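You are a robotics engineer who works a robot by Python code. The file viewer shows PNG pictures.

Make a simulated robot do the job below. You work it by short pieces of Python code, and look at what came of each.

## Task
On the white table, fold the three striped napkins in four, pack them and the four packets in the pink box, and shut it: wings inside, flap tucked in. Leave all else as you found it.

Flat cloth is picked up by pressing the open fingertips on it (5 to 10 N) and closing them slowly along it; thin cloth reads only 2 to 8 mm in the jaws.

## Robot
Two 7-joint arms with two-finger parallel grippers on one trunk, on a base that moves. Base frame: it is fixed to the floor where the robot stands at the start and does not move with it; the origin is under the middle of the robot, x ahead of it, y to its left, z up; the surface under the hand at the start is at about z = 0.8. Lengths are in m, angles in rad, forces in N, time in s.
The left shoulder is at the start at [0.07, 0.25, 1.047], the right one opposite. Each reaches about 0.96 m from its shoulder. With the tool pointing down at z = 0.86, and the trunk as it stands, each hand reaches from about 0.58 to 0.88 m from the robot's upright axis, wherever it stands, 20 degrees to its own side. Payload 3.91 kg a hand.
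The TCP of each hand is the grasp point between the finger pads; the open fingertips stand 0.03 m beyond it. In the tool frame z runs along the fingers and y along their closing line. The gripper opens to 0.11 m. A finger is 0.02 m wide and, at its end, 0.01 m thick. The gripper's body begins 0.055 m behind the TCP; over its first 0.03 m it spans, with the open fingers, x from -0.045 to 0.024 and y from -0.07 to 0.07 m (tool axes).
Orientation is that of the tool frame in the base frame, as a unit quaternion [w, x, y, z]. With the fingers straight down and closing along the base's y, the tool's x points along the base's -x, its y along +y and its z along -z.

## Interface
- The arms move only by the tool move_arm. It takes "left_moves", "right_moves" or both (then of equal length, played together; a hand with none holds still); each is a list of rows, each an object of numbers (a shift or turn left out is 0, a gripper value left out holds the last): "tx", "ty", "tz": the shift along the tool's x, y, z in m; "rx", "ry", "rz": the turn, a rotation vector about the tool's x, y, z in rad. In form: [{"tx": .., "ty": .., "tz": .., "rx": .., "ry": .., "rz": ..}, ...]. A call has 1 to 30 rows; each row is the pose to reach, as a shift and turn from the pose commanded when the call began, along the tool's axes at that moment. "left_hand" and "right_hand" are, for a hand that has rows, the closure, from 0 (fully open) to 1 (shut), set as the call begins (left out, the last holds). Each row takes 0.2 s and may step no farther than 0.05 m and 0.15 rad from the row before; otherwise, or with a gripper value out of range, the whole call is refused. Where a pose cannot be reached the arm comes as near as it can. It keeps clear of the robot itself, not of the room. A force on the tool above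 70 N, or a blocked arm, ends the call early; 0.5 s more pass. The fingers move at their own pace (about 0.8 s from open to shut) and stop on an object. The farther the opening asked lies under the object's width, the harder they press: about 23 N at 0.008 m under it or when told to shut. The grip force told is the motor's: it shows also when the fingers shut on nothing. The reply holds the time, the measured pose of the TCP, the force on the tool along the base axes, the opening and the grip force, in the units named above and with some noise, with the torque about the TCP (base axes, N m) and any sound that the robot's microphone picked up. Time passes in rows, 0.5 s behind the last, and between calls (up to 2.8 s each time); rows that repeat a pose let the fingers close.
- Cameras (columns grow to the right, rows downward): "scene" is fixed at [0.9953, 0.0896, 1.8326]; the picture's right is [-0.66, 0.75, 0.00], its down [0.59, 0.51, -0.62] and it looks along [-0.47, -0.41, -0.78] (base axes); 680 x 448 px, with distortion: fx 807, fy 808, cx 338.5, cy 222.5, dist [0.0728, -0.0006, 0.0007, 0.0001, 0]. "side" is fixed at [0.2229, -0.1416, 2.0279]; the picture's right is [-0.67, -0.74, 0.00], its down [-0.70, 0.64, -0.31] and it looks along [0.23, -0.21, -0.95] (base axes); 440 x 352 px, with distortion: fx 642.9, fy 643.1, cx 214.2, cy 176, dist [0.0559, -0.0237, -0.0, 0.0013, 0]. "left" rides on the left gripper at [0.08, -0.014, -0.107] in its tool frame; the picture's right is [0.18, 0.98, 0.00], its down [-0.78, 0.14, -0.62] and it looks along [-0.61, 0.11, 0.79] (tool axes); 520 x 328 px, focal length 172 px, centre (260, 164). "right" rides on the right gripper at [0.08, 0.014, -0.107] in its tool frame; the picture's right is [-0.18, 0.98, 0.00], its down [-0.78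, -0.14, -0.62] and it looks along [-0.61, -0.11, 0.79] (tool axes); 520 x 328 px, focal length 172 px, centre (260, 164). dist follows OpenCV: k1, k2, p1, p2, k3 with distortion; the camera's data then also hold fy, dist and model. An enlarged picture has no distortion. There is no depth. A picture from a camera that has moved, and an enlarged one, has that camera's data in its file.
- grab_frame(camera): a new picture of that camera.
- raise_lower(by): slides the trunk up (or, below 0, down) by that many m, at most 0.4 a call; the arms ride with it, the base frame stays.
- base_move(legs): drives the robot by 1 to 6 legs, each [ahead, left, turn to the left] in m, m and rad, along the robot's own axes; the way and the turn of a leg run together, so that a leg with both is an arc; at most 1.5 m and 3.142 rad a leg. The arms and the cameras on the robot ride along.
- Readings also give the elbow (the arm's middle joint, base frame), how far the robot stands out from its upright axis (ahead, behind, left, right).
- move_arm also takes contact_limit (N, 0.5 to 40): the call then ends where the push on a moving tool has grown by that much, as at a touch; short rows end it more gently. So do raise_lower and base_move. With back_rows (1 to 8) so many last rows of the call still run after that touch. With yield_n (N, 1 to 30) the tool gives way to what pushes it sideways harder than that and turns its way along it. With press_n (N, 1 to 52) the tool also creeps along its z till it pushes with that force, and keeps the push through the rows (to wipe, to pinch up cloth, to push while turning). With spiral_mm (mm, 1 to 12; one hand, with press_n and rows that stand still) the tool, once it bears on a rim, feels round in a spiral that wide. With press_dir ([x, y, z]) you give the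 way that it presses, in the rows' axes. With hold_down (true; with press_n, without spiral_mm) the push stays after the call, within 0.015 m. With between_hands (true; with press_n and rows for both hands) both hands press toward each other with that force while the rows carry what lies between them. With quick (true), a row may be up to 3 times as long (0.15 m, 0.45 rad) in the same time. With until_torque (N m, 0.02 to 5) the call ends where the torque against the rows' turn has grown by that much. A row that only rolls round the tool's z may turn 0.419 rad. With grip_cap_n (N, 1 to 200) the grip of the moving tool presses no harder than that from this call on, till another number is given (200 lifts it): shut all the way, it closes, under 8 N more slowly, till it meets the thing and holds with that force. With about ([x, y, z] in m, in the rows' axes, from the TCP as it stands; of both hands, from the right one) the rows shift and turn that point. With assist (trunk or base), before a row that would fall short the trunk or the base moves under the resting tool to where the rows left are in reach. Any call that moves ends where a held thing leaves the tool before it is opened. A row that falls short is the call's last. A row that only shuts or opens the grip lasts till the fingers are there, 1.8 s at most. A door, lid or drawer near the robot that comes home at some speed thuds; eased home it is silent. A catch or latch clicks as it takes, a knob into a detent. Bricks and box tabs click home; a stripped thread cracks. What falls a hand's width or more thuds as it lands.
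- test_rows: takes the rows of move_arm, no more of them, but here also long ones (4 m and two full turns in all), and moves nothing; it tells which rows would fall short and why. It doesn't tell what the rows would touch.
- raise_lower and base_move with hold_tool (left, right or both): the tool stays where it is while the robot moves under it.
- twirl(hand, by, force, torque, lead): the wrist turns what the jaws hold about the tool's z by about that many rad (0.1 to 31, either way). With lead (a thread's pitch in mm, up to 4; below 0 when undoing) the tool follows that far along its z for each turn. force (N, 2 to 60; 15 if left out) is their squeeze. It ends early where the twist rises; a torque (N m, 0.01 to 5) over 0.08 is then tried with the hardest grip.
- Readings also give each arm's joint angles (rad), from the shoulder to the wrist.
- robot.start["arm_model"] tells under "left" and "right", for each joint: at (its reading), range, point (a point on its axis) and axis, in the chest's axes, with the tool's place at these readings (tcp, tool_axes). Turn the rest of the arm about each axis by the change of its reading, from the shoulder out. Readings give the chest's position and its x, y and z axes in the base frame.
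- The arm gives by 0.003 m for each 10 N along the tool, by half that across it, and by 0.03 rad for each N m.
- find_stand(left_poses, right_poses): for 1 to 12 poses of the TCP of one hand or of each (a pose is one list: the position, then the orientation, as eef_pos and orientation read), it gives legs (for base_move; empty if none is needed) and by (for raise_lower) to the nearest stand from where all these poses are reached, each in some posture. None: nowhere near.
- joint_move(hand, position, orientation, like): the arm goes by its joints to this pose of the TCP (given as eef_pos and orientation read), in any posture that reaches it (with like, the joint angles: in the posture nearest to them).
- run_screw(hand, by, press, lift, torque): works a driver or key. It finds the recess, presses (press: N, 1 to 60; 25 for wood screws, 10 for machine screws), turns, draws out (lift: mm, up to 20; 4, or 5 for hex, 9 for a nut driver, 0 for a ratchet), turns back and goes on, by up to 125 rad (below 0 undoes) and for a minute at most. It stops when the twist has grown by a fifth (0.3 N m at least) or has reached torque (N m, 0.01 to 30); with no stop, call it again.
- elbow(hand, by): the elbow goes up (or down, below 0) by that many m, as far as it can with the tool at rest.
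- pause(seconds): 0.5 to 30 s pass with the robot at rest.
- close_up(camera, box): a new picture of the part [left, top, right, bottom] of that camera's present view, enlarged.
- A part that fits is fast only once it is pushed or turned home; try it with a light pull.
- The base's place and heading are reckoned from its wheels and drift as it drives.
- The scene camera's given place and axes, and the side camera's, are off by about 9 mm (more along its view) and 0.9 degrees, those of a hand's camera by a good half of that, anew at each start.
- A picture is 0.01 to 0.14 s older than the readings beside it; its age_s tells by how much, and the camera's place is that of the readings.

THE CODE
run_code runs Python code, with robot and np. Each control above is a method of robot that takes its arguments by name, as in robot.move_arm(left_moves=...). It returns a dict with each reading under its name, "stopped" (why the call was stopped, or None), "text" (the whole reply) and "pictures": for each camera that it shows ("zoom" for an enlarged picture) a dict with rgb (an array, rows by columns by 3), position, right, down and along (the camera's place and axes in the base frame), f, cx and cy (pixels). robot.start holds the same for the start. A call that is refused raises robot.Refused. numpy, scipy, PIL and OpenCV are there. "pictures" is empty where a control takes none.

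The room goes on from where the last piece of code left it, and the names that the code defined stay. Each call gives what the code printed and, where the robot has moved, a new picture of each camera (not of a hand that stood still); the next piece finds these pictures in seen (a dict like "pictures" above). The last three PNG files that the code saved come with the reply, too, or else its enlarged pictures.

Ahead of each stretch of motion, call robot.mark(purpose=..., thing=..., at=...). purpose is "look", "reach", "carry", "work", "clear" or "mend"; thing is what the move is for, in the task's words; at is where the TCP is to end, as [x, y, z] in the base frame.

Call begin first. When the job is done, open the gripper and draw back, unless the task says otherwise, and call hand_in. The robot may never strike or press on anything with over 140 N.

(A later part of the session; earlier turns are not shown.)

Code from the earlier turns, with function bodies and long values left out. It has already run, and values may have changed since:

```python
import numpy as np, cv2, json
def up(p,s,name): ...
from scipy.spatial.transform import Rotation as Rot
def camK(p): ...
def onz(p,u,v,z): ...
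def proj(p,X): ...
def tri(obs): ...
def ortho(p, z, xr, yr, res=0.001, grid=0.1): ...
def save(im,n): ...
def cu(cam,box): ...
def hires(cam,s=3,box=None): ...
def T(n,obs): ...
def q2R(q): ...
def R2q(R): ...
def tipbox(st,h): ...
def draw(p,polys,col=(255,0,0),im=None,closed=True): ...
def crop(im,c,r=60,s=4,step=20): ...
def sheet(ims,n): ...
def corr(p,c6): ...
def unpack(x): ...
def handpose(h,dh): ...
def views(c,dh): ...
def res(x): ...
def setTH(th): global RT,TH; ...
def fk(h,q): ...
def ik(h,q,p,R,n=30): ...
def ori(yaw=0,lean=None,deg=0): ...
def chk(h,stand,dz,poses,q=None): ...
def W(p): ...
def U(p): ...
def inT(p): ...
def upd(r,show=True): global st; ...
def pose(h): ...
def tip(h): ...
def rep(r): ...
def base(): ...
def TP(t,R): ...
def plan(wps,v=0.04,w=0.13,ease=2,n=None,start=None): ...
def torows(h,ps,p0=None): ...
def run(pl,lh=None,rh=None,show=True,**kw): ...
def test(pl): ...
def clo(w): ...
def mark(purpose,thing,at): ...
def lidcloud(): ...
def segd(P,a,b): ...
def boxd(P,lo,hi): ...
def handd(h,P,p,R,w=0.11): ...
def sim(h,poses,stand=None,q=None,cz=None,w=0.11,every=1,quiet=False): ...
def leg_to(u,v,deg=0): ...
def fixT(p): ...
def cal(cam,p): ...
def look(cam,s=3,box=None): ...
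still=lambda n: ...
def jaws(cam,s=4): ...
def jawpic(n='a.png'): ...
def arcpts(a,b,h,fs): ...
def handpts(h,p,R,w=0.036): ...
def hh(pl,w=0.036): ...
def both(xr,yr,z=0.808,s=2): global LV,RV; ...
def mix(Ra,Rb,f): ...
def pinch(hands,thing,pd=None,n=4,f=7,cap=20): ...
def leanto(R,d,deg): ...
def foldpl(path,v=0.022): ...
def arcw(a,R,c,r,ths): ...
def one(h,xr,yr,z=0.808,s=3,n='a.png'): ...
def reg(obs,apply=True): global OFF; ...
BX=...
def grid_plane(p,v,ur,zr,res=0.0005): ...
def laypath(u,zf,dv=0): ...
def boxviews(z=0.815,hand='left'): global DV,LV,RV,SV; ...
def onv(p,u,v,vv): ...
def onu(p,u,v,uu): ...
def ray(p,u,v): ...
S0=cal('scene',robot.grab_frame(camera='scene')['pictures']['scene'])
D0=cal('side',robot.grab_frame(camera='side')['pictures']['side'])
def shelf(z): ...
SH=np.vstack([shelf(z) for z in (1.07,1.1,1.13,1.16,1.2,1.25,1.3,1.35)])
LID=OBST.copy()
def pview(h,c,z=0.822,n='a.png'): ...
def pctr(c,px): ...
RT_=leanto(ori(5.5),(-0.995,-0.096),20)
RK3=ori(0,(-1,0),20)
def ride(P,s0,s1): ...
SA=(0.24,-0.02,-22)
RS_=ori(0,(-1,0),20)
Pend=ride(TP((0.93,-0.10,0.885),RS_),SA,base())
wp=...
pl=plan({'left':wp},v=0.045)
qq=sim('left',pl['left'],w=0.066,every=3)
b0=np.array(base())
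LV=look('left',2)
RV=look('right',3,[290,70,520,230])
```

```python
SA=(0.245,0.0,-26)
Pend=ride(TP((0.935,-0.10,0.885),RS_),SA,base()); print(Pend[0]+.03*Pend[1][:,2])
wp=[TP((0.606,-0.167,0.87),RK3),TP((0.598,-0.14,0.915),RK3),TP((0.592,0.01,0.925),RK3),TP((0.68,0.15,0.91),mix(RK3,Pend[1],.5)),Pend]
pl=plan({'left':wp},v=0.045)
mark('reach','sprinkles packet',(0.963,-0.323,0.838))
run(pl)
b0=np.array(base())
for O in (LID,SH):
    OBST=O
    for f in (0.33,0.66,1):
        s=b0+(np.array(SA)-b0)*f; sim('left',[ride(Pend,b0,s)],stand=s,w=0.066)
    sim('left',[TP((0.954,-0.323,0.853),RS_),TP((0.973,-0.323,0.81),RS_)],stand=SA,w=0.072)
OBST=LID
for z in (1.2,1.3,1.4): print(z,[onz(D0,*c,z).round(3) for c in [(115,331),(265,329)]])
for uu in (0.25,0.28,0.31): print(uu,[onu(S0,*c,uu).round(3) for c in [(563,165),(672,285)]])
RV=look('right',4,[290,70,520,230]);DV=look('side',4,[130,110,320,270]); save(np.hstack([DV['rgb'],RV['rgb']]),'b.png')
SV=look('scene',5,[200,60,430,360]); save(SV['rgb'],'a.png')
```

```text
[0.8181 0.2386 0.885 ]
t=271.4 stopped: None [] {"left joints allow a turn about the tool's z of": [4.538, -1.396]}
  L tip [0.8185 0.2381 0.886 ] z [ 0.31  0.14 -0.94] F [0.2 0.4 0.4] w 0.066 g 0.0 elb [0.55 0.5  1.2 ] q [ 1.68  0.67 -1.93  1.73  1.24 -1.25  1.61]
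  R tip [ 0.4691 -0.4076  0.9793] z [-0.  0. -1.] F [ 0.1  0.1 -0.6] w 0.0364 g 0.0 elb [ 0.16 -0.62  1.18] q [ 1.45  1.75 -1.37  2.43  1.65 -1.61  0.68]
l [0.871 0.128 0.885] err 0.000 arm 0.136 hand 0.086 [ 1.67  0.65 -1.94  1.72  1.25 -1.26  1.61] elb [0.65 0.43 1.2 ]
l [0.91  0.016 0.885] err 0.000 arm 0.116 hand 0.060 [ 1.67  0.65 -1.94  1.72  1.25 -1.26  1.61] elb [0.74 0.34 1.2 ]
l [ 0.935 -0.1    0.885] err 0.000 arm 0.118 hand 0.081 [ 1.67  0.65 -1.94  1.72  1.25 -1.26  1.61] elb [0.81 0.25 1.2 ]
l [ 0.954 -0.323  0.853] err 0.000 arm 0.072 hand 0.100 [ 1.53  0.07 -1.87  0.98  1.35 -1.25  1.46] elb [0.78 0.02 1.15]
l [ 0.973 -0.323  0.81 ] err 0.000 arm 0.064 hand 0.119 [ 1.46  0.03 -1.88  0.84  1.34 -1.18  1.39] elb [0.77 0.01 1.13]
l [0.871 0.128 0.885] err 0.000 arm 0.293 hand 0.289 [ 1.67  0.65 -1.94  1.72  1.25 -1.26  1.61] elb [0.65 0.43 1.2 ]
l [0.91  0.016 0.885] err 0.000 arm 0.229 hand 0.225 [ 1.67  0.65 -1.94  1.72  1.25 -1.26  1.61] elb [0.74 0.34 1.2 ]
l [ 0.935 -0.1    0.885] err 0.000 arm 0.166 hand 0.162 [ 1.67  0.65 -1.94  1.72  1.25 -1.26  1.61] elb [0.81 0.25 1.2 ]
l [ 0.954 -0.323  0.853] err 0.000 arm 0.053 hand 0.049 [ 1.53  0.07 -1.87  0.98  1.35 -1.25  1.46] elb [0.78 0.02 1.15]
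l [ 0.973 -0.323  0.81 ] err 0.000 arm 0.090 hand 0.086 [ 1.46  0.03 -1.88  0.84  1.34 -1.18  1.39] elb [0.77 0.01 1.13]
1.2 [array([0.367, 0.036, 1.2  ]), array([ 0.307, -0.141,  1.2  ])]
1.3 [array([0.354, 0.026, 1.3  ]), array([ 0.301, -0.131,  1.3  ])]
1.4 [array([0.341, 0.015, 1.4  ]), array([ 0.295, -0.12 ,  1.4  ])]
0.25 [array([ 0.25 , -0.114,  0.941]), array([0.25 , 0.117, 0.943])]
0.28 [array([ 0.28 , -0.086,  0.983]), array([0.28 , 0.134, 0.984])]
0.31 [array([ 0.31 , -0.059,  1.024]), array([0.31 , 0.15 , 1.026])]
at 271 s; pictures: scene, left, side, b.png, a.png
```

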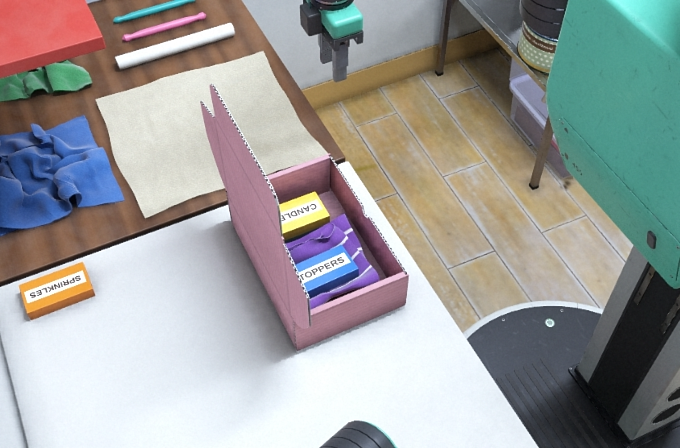

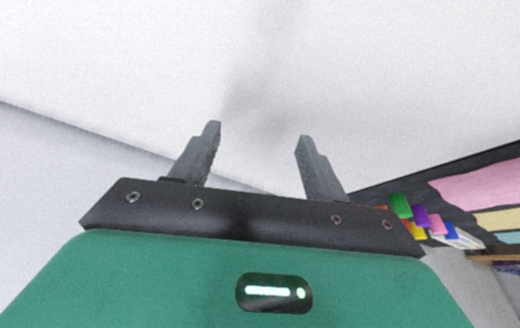

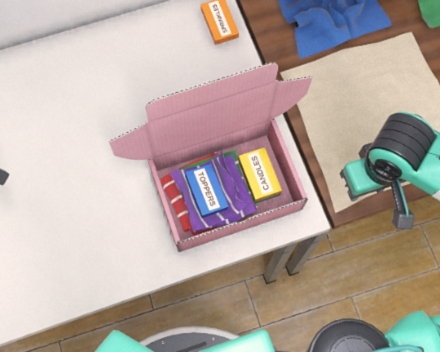

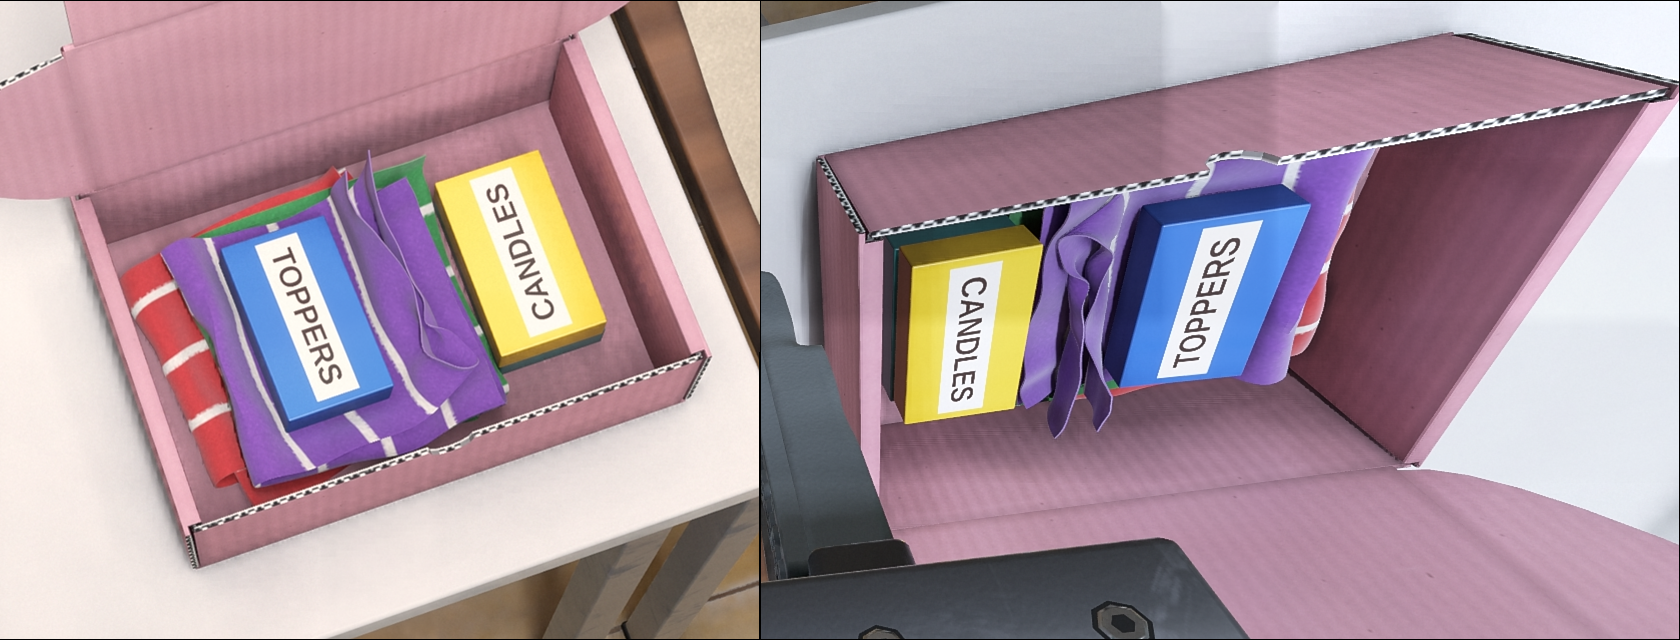

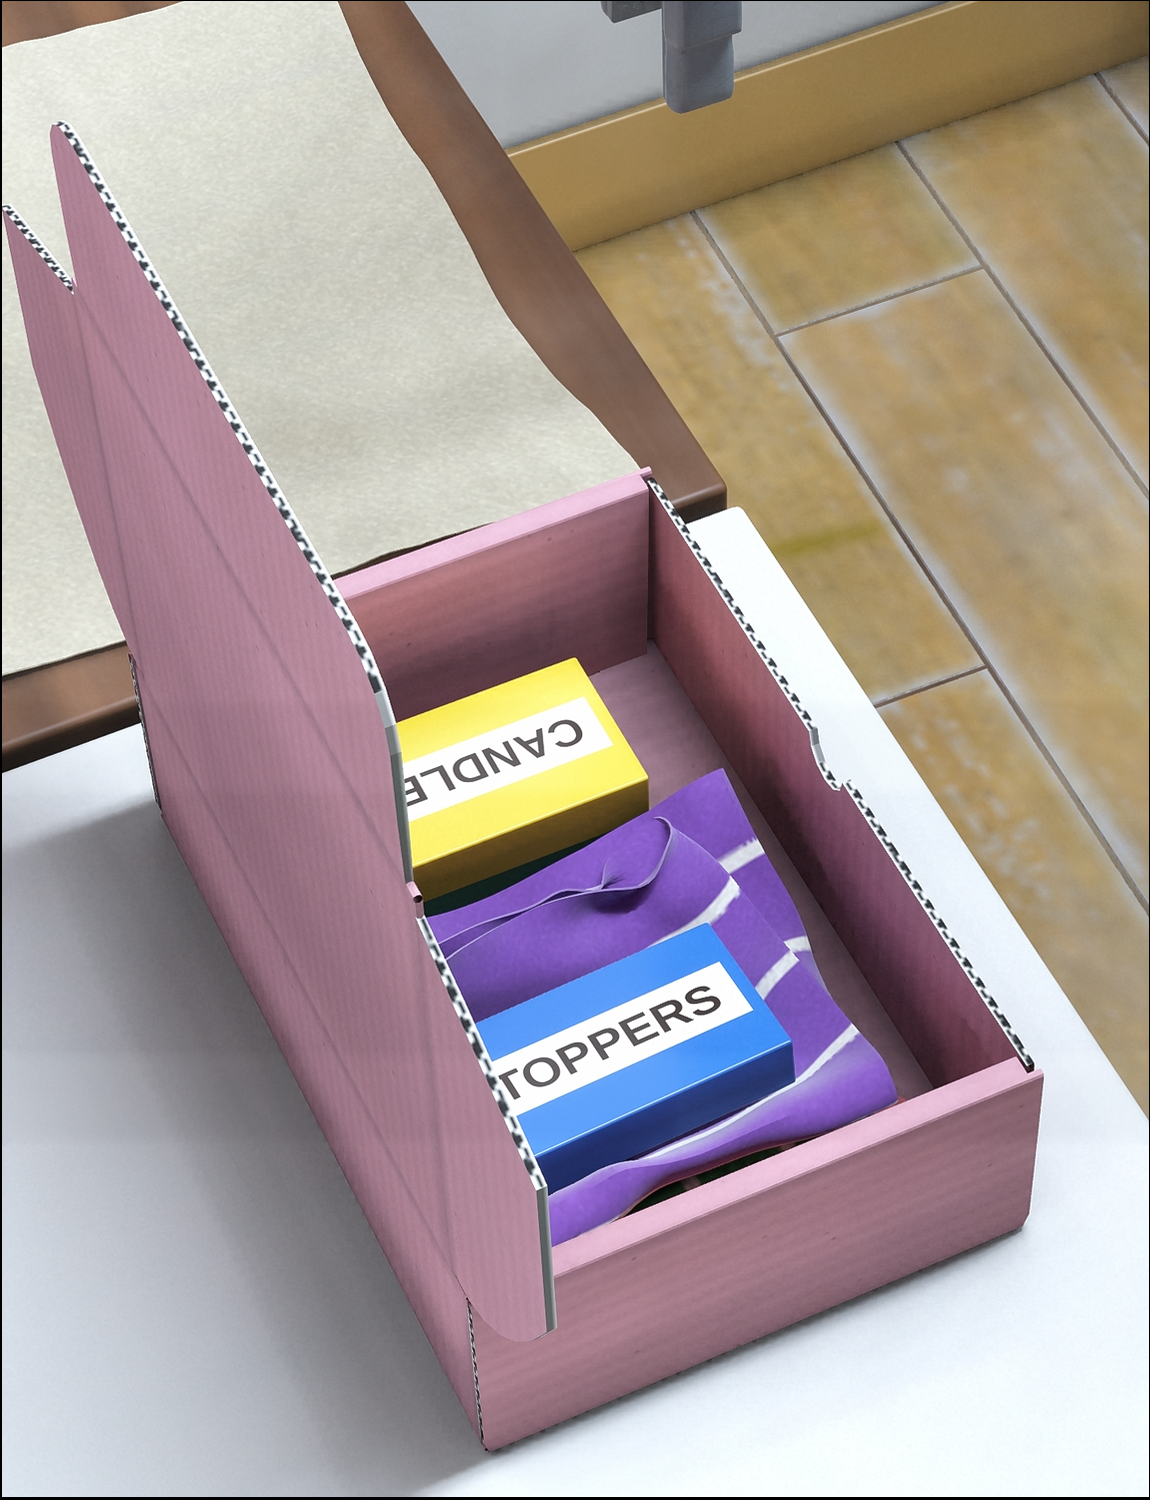

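```python
mark('reach','sprinkles packet',(0.925,-0.10,0.913))
r=upd(robot.base_move(legs=[leg_to(*SA)]))
print(base())
LV=look('left',3); save(LV['rgb'],'a.png')
save(ortho(LV,0.822,(0.87,1.07),(-0.42,-0.22),0.0003,0.05),'b.png')
```

```text
t=273.7 stopped: None [] {}
  L tip [ 0.9375 -0.1097  0.886 ] z [ 0.34 -0.   -0.94] F [0.2 0.3 0.6] w 0.066 g 0.0 elb [0.82 0.25 1.2 ] q [ 1.68  0.67 -1.93  1.73  1.25 -1.25  1.6 ]
  R tip [ 0.341  -0.5386  0.9793] z [-0.  0. -1.] F [-0.1  0.4 -0.3] w 0.0364 g 0.1 elb [-0.03 -0.6   1.18] q [ 1.45  1.75 -1.37  2.43  1.65 -1.61  0.68]
(np.float64(0.2486113727321549), np.float64(-0.009574193027594356), np.float64(-26.652392214060633))
at 274 s; pictures: scene, right, left, side, a.png, b.png
```

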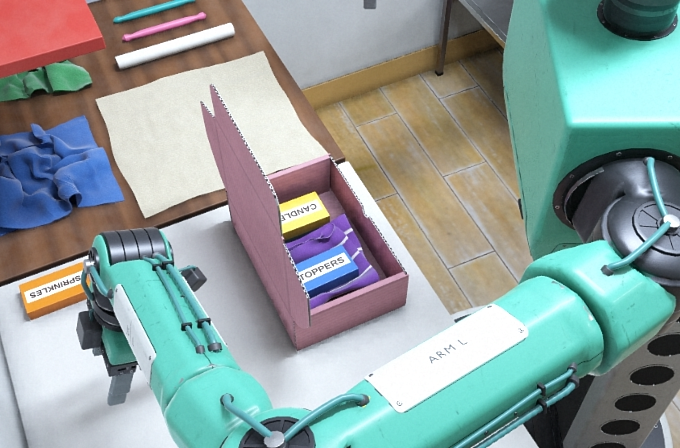

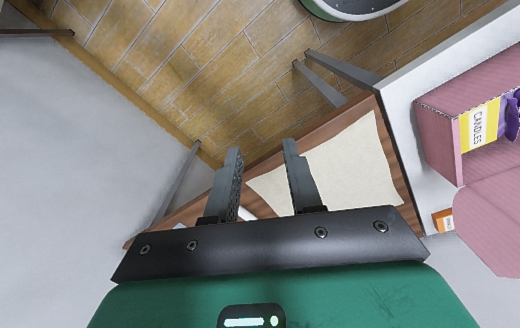

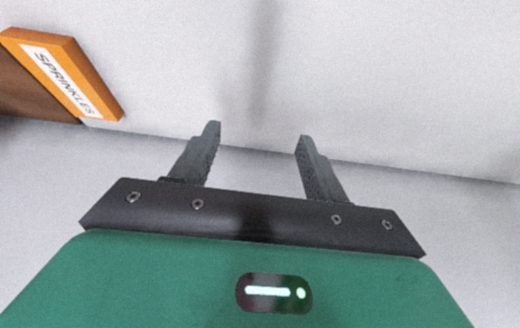

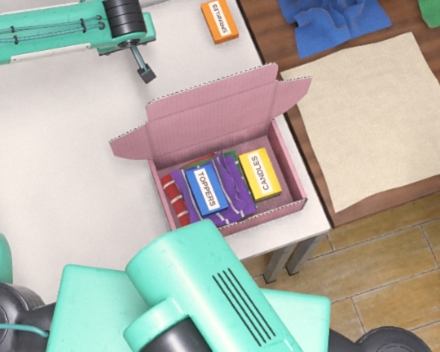

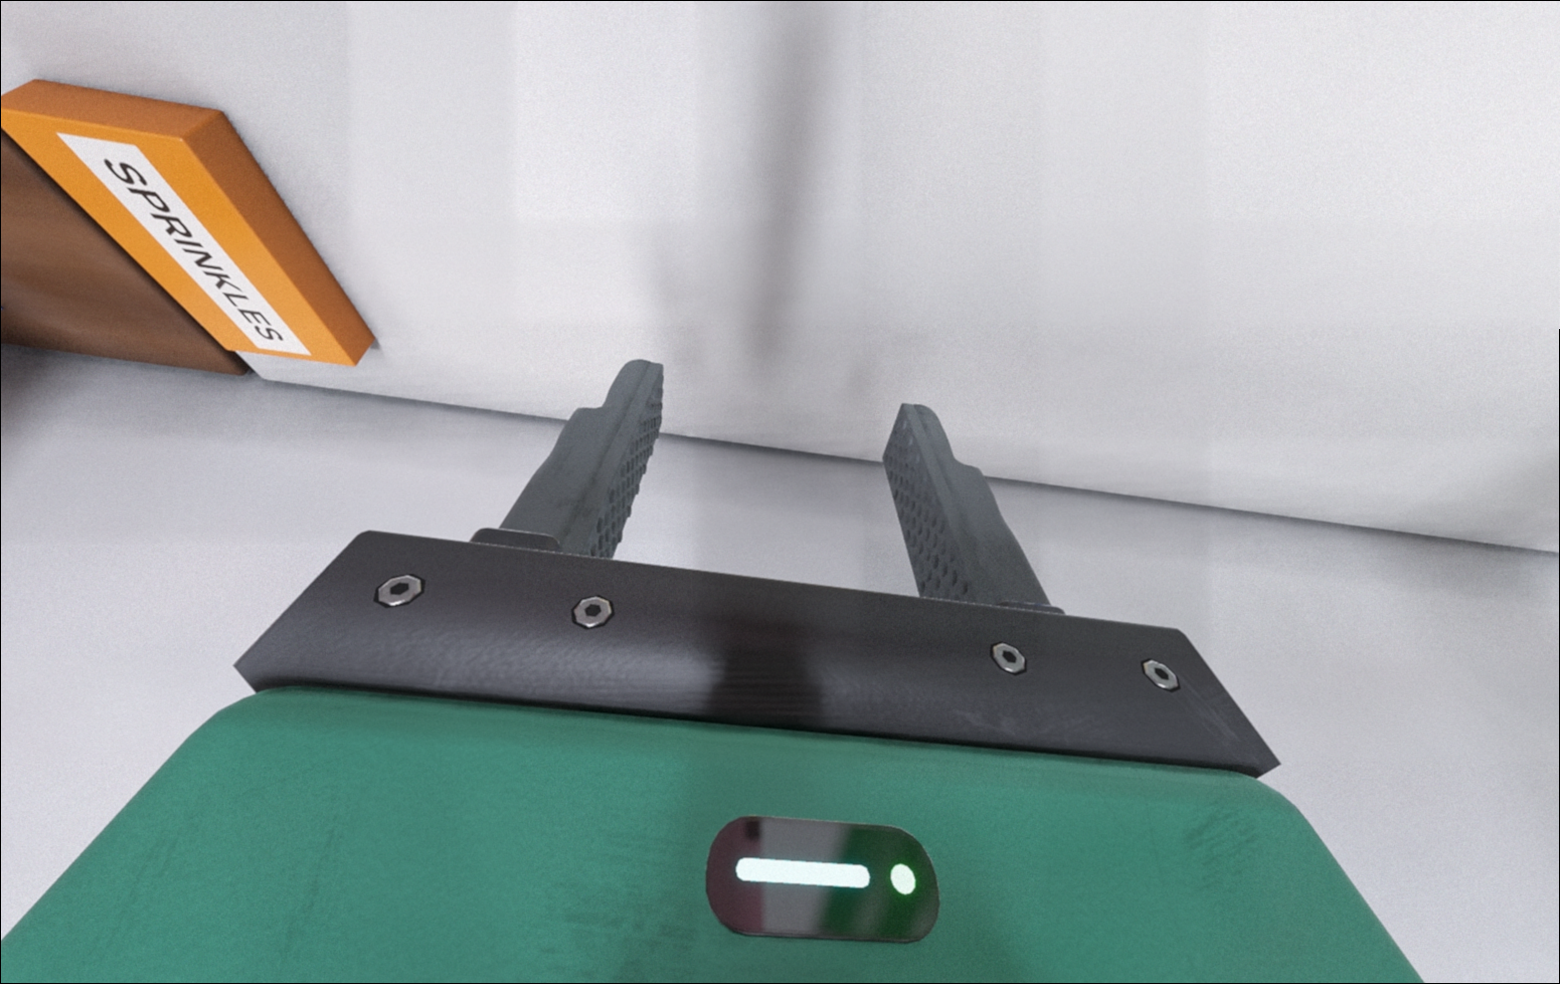

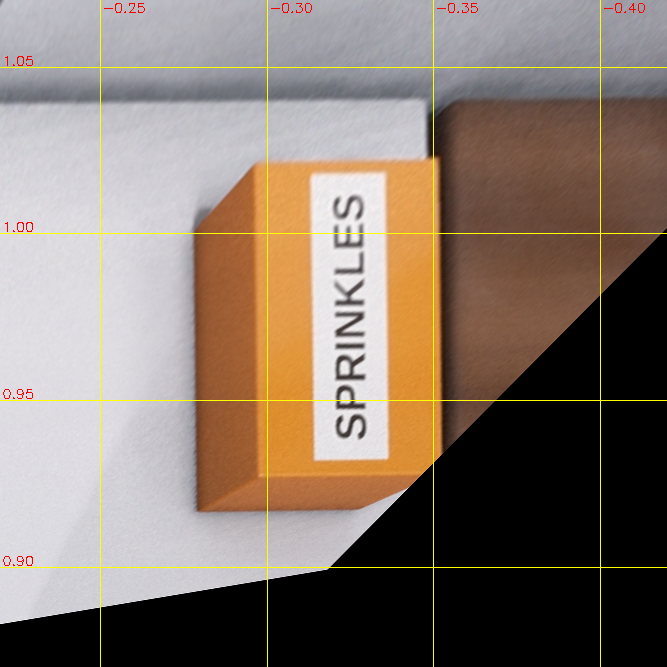

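```python
RS_=leanto(ori(0.7),(-1,0),20)
pl=plan({'left':[TP((0.947,-0.27,0.862),RS_),TP((0.96,-0.324,0.848),RS_)]},v=0.04)
for O in (LID,SH):
    OBST=O; sim('left',pl['left']+[TP((0.978,-0.3246,0.81),RS_)],w=0.074,every=3)
OBST=LID
mark('reach','sprinkles packet',(0.968,-0.3246,0.838))
run(pl,lh=clo(0.074))
p=pview('left',(0.97,-0.32))
```

```text
l [ 0.938 -0.122  0.885] err 0.000 arm 0.119 hand 0.084 [ 1.67  0.64 -1.93  1.71  1.25 -1.26  1.61] elb [0.82 0.23 1.2 ]
l [ 0.942 -0.219  0.872] err 0.000 arm 0.112 hand 0.089 [ 1.62  0.4  -1.9   1.46  1.29 -1.26  1.62] elb [0.82 0.13 1.19]
l [ 0.957 -0.313  0.851] err 0.000 arm 0.087 hand 0.103 [ 1.54  0.14 -1.87  1.08  1.33 -1.25  1.51] elb [0.8  0.03 1.16]
l [ 0.978 -0.325  0.81 ] err 0.000 arm 0.072 hand 0.124 [ 1.46  0.07 -1.88  0.89  1.33 -1.18  1.42] elb [0.78 0.01 1.13]
l [ 0.938 -0.122  0.885] err 0.000 arm 0.154 hand 0.150 [ 1.67  0.64 -1.93  1.71  1.25 -1.26  1.61] elb [0.82 0.23 1.2 ]
l [ 0.942 -0.219  0.872] err 0.000 arm 0.106 hand 0.102 [ 1.62  0.4  -1.9   1.46  1.29 -1.26  1.62] elb [0.82 0.13 1.19]
l [ 0.957 -0.313  0.851] err 0.000 arm 0.061 hand 0.057 [ 1.54  0.14 -1.87  1.08  1.33 -1.25  1.51] elb [0.8  0.03 1.16]
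l [ 0.978 -0.325  0.81 ] err 0.000 arm 0.089 hand 0.085 [ 1.46  0.07 -1.88  0.89  1.33 -1.18  1.42] elb [0.78 0.01 1.13]
t=275.7 stopped: None [] {"left joints allow a turn about the tool's z of": [4.363, -1.571]}
  L tip [ 0.9602 -0.3244  0.8484] z [ 0.34  0.   -0.94] F [0.  0.2 0.8] w 0.074 g 0.1 elb [0.79 0.02 1.15] q [ 1.53  0.11 -1.85  1.01  1.33 -1.25  1.48]
  R tip [ 0.3411 -0.5387  0.9793] z [-0.  0. -1.] F [ 0.2  0.3 -0.5] w 0.0364 g 0.0 elb [-0.03 -0.6   1.18] q [ 1.45  1.75 -1.37  2.43  1.65 -1.61  0.68]
at 276 s; pictures: scene, left, side, a.png
```

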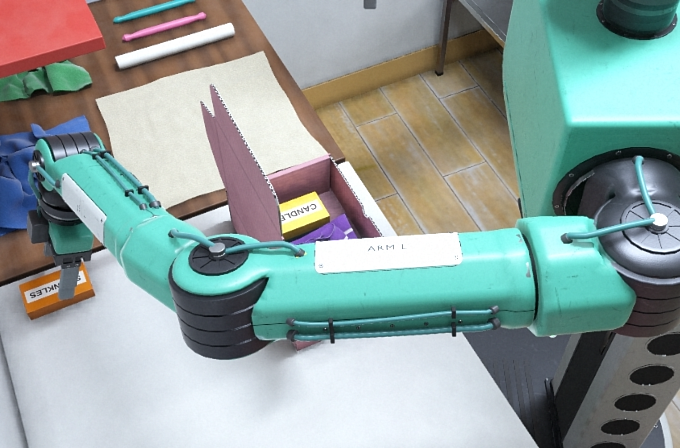

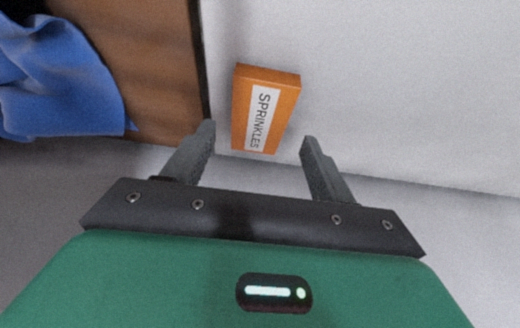

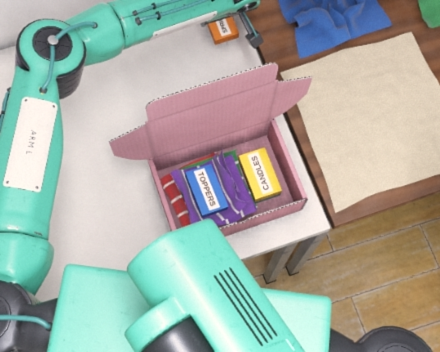

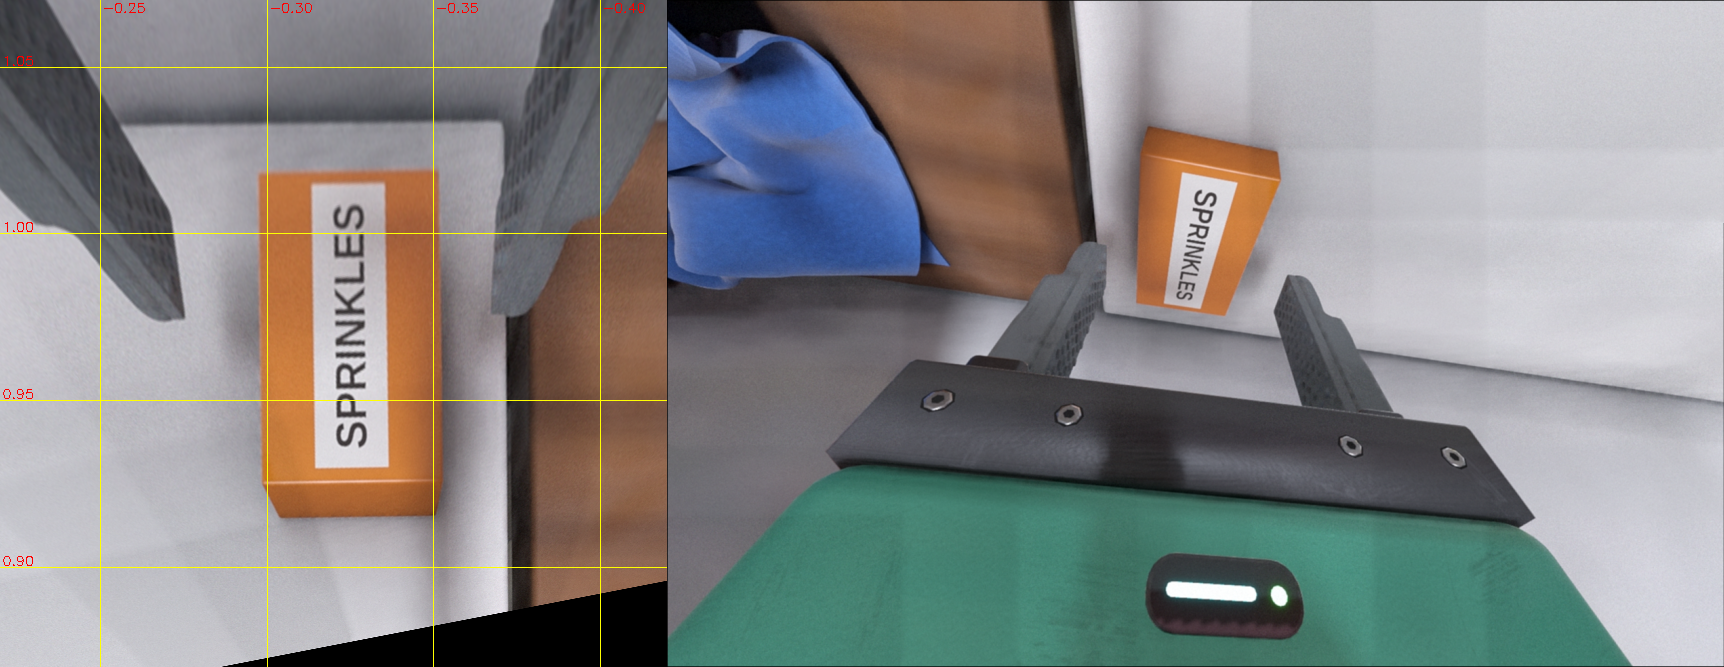

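```python
run(plan({'left':[TP((0.969,-0.325,0.829),RS_),TP((0.9745,-0.325,0.810),RS_)]},v=0.025),show=False)
mark('work','sprinkles packet',(0.964,-0.325,0.838))
r=upd(robot.move_arm(left_moves=still(1),left_hand=1,grip_cap_n=8))
SB=(0.04,-0.207,0); b0=np.array(base())
Pend=ride(TP((0.60,0.12,0.925),RK3),SB,b0); print(Pend[0]+.03*Pend[1][:,2])
wp=[TP((0.967,-0.318,0.832),RS_),TP((0.95,-0.26,0.86),RS_),TP((0.925,-0.10,0.89),mix(RS_,Pend[1],.4)),Pend]
pl=plan({'left':wp},v=0.042)
for O in (SH,LID):
    OBST=O; qq=sim('left',pl['left'],w=0.06,every=3)
for f in (0.2,0.4,0.6,0.8,1):
    s=b0+(np.array(SB)-b0)*f; sim('left',[ride(Pend,b0,s)],stand=s,q=qq,w=0.06)
test(pl); print(leg_to(*SB)); print('right',ride(pose('right'),b0,SB)[0])
```

```text
t=278.8 stopped: None [] {'left_mean force': [0.4, 0.1, 0.71], 'right_mean force': [0.12, 0.19, -0.4], "left joints allow a turn about the tool's z of": [4.363, -1.571]}
  L tip [ 0.9751 -0.3249  0.8098] z [ 0.34  0.   -0.94] F [ 0.1 -0.1  0.8] w 0.0544 g 6.3 elb [0.78 0.01 1.13] q [ 1.47  0.07 -1.88  0.9   1.32 -1.18  1.43]
  R tip [ 0.3412 -0.5388  0.9792] z [-0.  0. -1.] F [ 0.3  0.2 -0.4] w 0.0364 g 0.0 elb [-0.03 -0.6   1.19] q [ 1.45  1.75 -1.37  2.43  1.65 -1.61  0.68]
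[0.8958 0.0315 0.925 ]
l [ 0.971 -0.322  0.822] err 0.000 arm 0.079 hand 0.075 [ 1.49  0.09 -1.88  0.95  1.32 -1.2   1.45] elb [0.79 0.02 1.14]
l [ 0.945 -0.234  0.867] err 0.000 arm 0.099 hand 0.095 [ 1.6   0.36 -1.9   1.41  1.29 -1.25  1.58] elb [0.82 0.12 1.18]
l [ 0.928 -0.118  0.886] err 0.000 arm 0.162 hand 0.158 [ 1.68  0.68 -1.94  1.76  1.23 -1.21  1.49] elb [0.82 0.25 1.2 ]
l [ 0.905 -0.005  0.914] err 0.000 arm 0.215 hand 0.211 [ 1.77  1.02 -1.98  2.03  1.23 -1.17  1.17] elb [0.77 0.38 1.21]
l [0.896 0.031 0.925] err 0.000 arm 0.235 hand 0.231 [ 1.81  1.14 -1.99  2.09  1.26 -1.16  1.02] elb [0.75 0.42 1.21]
l [ 0.971 -0.322  0.822] err 0.000 arm 0.078 hand 0.117 [ 1.49  0.09 -1.88  0.95  1.32 -1.2   1.45] elb [0.79 0.02 1.14]
l [ 0.945 -0.234  0.867] err 0.000 arm 0.111 hand 0.091 [ 1.6   0.36 -1.9   1.41  1.29 -1.25  1.58] elb [0.82 0.12 1.18]
l [ 0.928 -0.118  0.886] err 0.000 arm 0.113 hand 0.074 [ 1.68  0.68 -1.94  1.76  1.23 -1.21  1.49] elb [0.82 0.25 1.2 ]
l [ 0.905 -0.005  0.914] err 0.000 arm 0.134 hand 0.073 [ 1.77  1.02 -1.98  2.03  1.23 -1.17  1.17] elb [0.77 0.38 1.21]
l [0.896 0.031 0.925] err 0.000 arm 0.151 hand 0.103 [ 1.81  1.14 -1.99  2.09  1.26 -1.16  1.02] elb [0.75 0.42 1.21]
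l [0.847 0.052 0.925] err 0.000 arm 0.127 hand 0.077 [ 1.81  1.14 -1.99  2.09  1.26 -1.16  1.02] elb [0.66 0.42 1.21]
l [0.794 0.072 0.925] err 0.000 arm 0.116 hand 0.050 [ 1.81  1.14 -1.99  2.09  1.26 -1.16  1.02] elb [0.57 0.42 1.21]
l [0.734 0.09  0.925] err 0.000 arm 0.124 hand 0.049 [ 1.81  1.14 -1.99  2.09  1.26 -1.16  1.02] elb [0.48 0.42 1.21]
l [0.67  0.106 0.925] err 0.000 arm 0.153 hand 0.067 [ 1.81  1.14 -1.99  2.09  1.26 -1.16  1.02] elb [0.39 0.41 1.21]
l [0.6   0.12  0.925] err 0.000 arm 0.199 hand 0.118 [ 1.81  1.14 -1.99  2.09  1.26 -1.16  1.02] elb [0.29 0.4  1.21]
12 rows; every row is in reach
[-0.15891756026189283, -0.24237298772846794, 0.4651719976682594]
right [ 0.3602 -0.6386  1.0092]
at 279 s; pictures: scene, left, side
```

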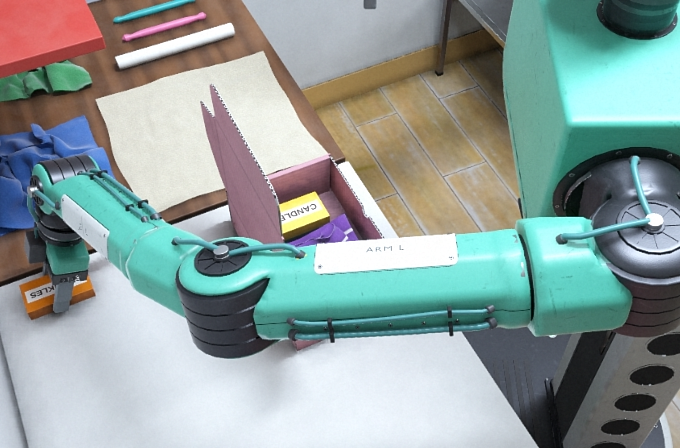

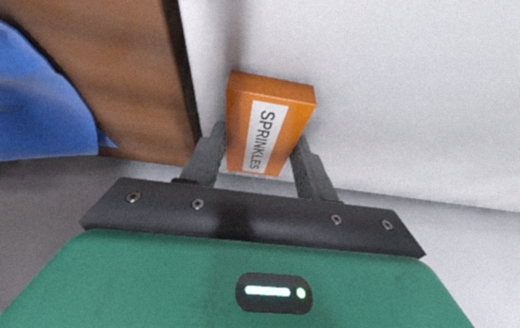

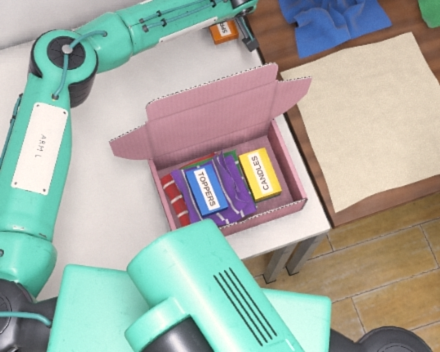

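```python
mark('carry','sprinkles packet',(0.60,-0.275,0.88))
r=run(pl,show=False); assert not r['stopped']
r=upd(robot.base_move(legs=[leg_to(*SB)]))
print(base())
LV=look('left',3); RV=look('right',3); save(LV['rgb'],'a.png'); save(RV['rgb'],'b.png')
for k,X in BX.items(): print(k,proj(LV,X).round(0),proj(RV,X).round(0))
```

```text
t=284.3 stopped: None [] {}
  L tip [0.5912 0.1115 0.9242] z [ 0.34  0.   -0.94] F [ 0.4  0.5 -0.2] w 0.0544 g 6.9 elb [0.28 0.39 1.21] q [ 1.8   1.14 -1.96  2.09  1.25 -1.16  1.03]
  R tip [ 0.3527 -0.6464  0.9795] z [-0.  0. -1.] F [-0.1  0.2 -0.7] w 0.0364 g 0.0 elb [ 0.05 -0.86  1.19] q [ 1.44  1.75 -1.36  2.42  1.65 -1.61  0.68]
(np.float64(0.030842580363041168), np.float64(-0.2124078269991274), np.float64(-0.41092519706893305))
FLt [[-227. -226.]] [[1912.  439.]]
FLb [[ 115. -255.]] [[1700.  375.]]
BLt [[337. 418.]] [[1640.  640.]]
BRt [[-351.  319.]] [[1255.  679.]]
FRt [[-10000. -10000.]] [[1367.  510.]]
FRb [[-10000. -10000.]] [[1266.  438.]]
at 284 s; pictures: scene, right, left, side, a.png, b.png
```

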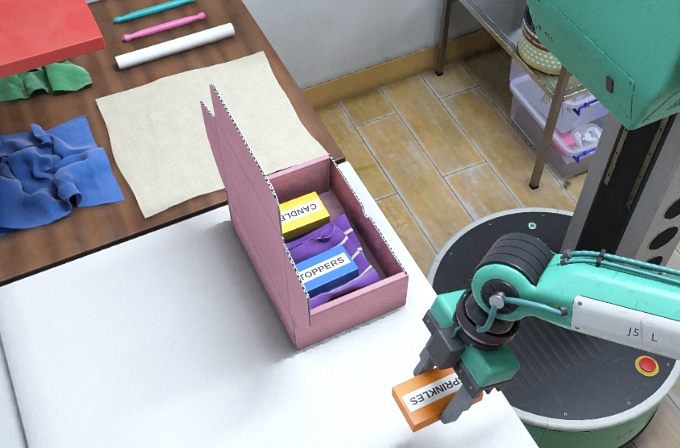

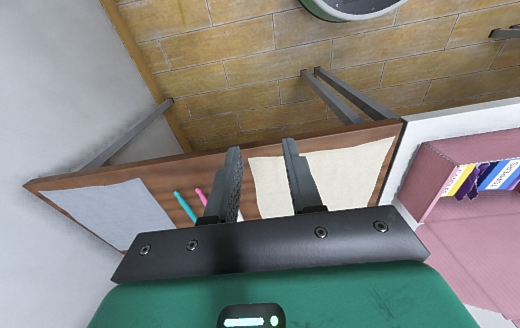

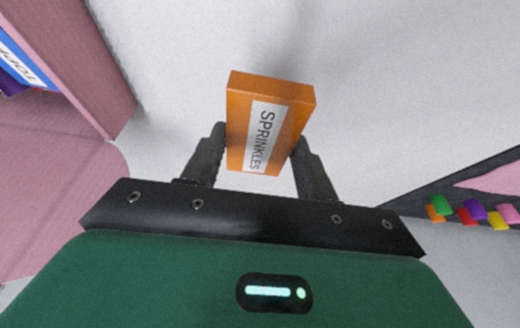

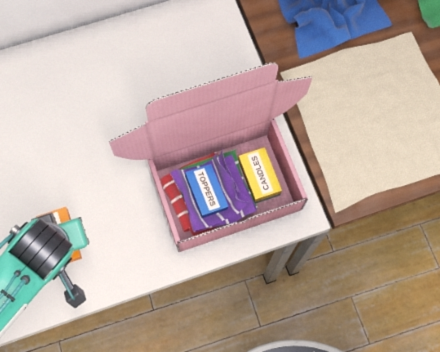

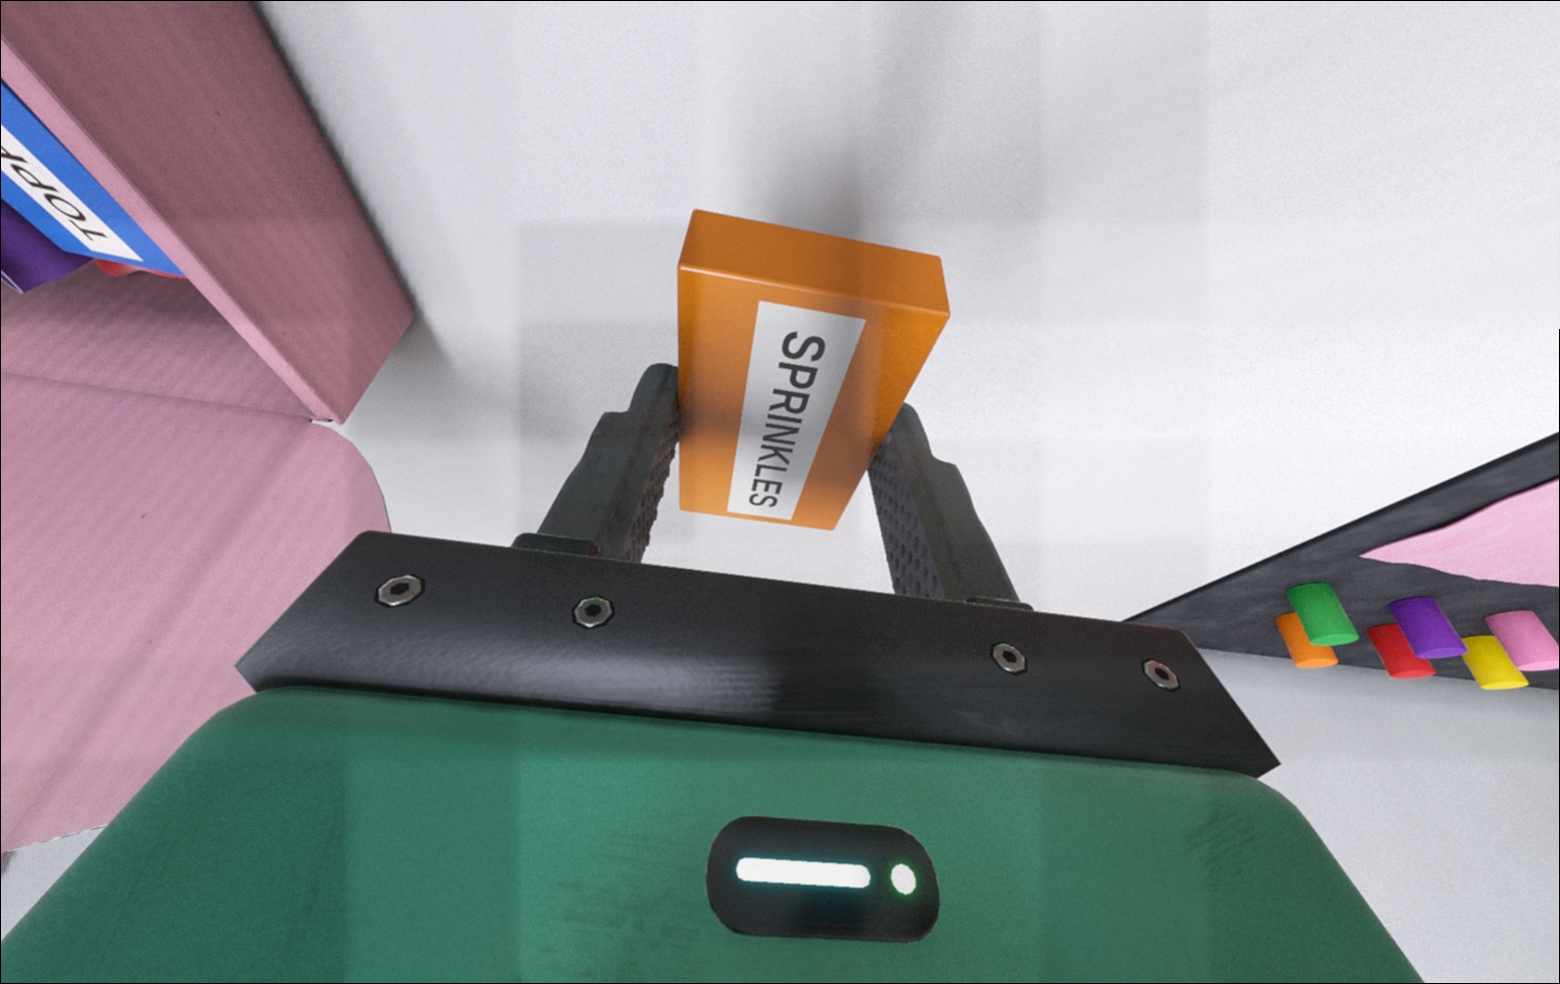

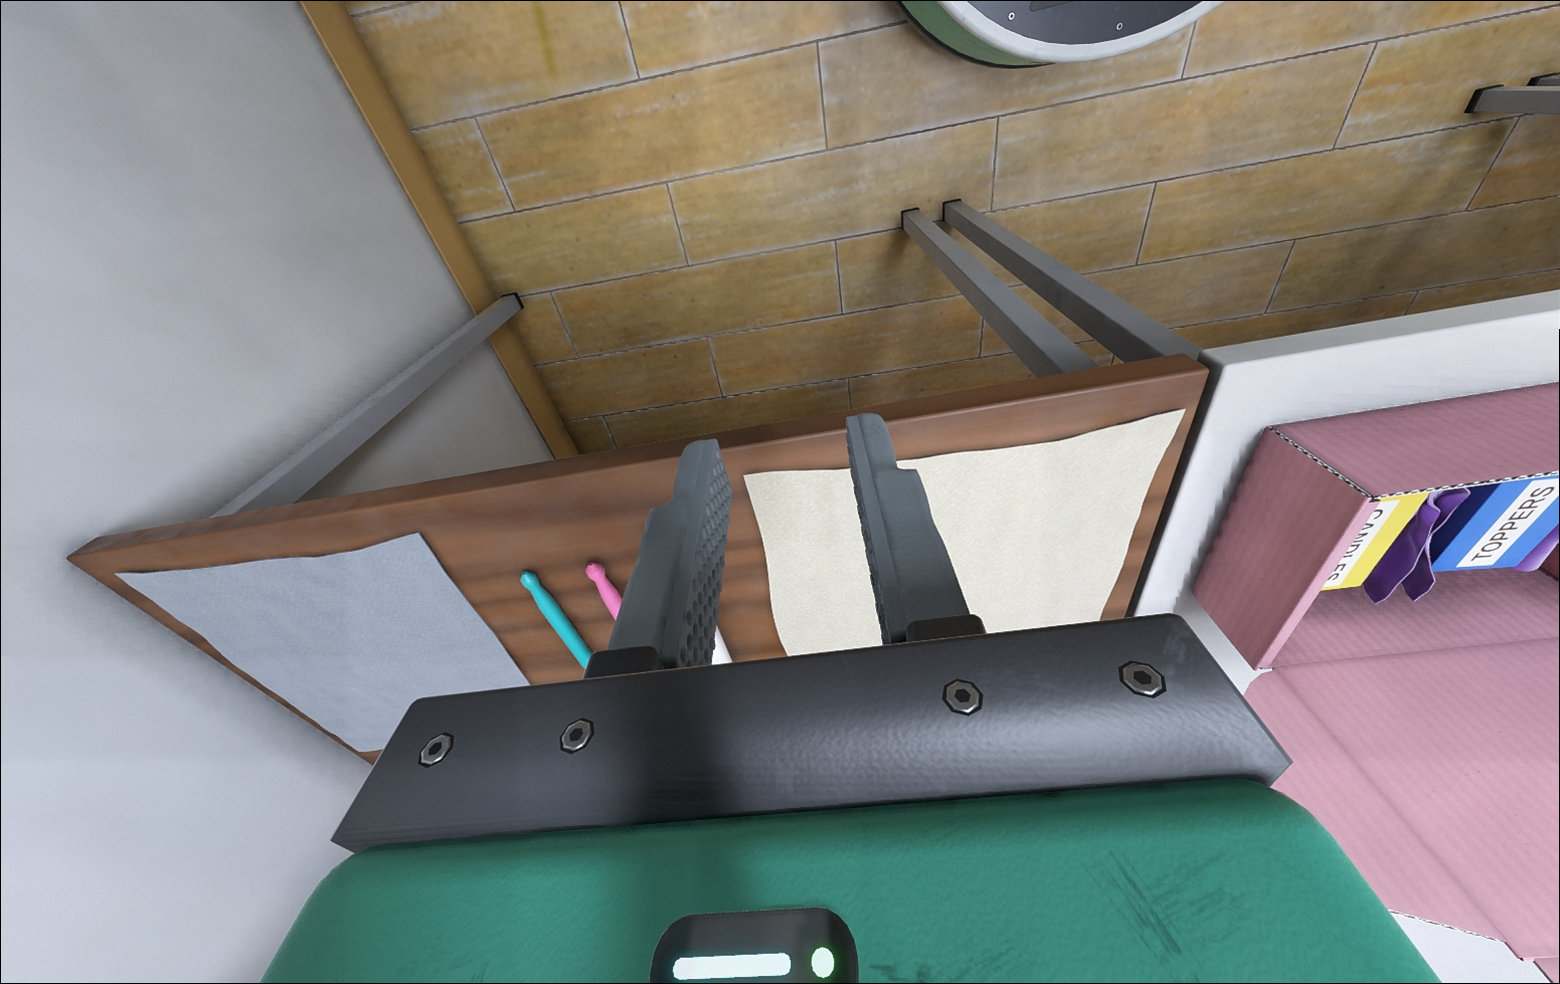

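```python
def orthoU(p,uu,vr,zr,res=0.0005,grid=0.02):
    vs=np.arange(vr[1],vr[0],-res); zs=np.arange(zr[1],zr[0],-res); Z,V_=np.meshgrid(zs,vs,indexing='ij')
    uv=proj(p,np.stack([np.full(Z.size,uu),V_.ravel(),Z.ravel()],1)).astype(np.float32)
    im=np.ascontiguousarray(cv2.remap(p['rgb'],uv[:,0].reshape(Z.shape),uv[:,1].reshape(Z.shape),cv2.INTER_CUBIC))
    for z in np.arange(np.ceil(zr[0]/grid)*grid,zr[1],grid):
        r=int(round((zr[1]-z)/res)); cv2.line(im,(0,r),(im.shape[1],r),(255,255,0),1); cv2.putText(im,'%.2f'%z,(2,r-2),0,0.4,(255,0,0),1)
    for y in np.arange(np.ceil(vr[0]/grid)*grid,vr[1],grid):
        c=int(round((vr[1]-y)/res)); cv2.line(im,(c,0),(c,im.shape[0]),(255,255,0),1); cv2.putText(im,'%.2f'%y,(c+2,12),0,0.35,(255,0,0),1)
    return im
DV=look('side',5,[100,50,325,270])
print([ (k,proj(DV,X).round(0)) for k,X in BX.items()])
save(DV['rgb'],'a.png'); save(orthoU(DV,0.689,(-0.42,0.0),(0.86,1.13),0.0004),'b.png')
```

```text
[('FLt', array([[386., 968.]])), ('FLb', array([[ 395., 1011.]])), ('BLt', array([[240., 545.]])), ('BRt', array([[870., 339.]])), ('FRt', array([[1039.,  744.]])), ('FRb', array([[1010.,  800.]]))]
at 284 s; pictures: a.png, b.png
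```

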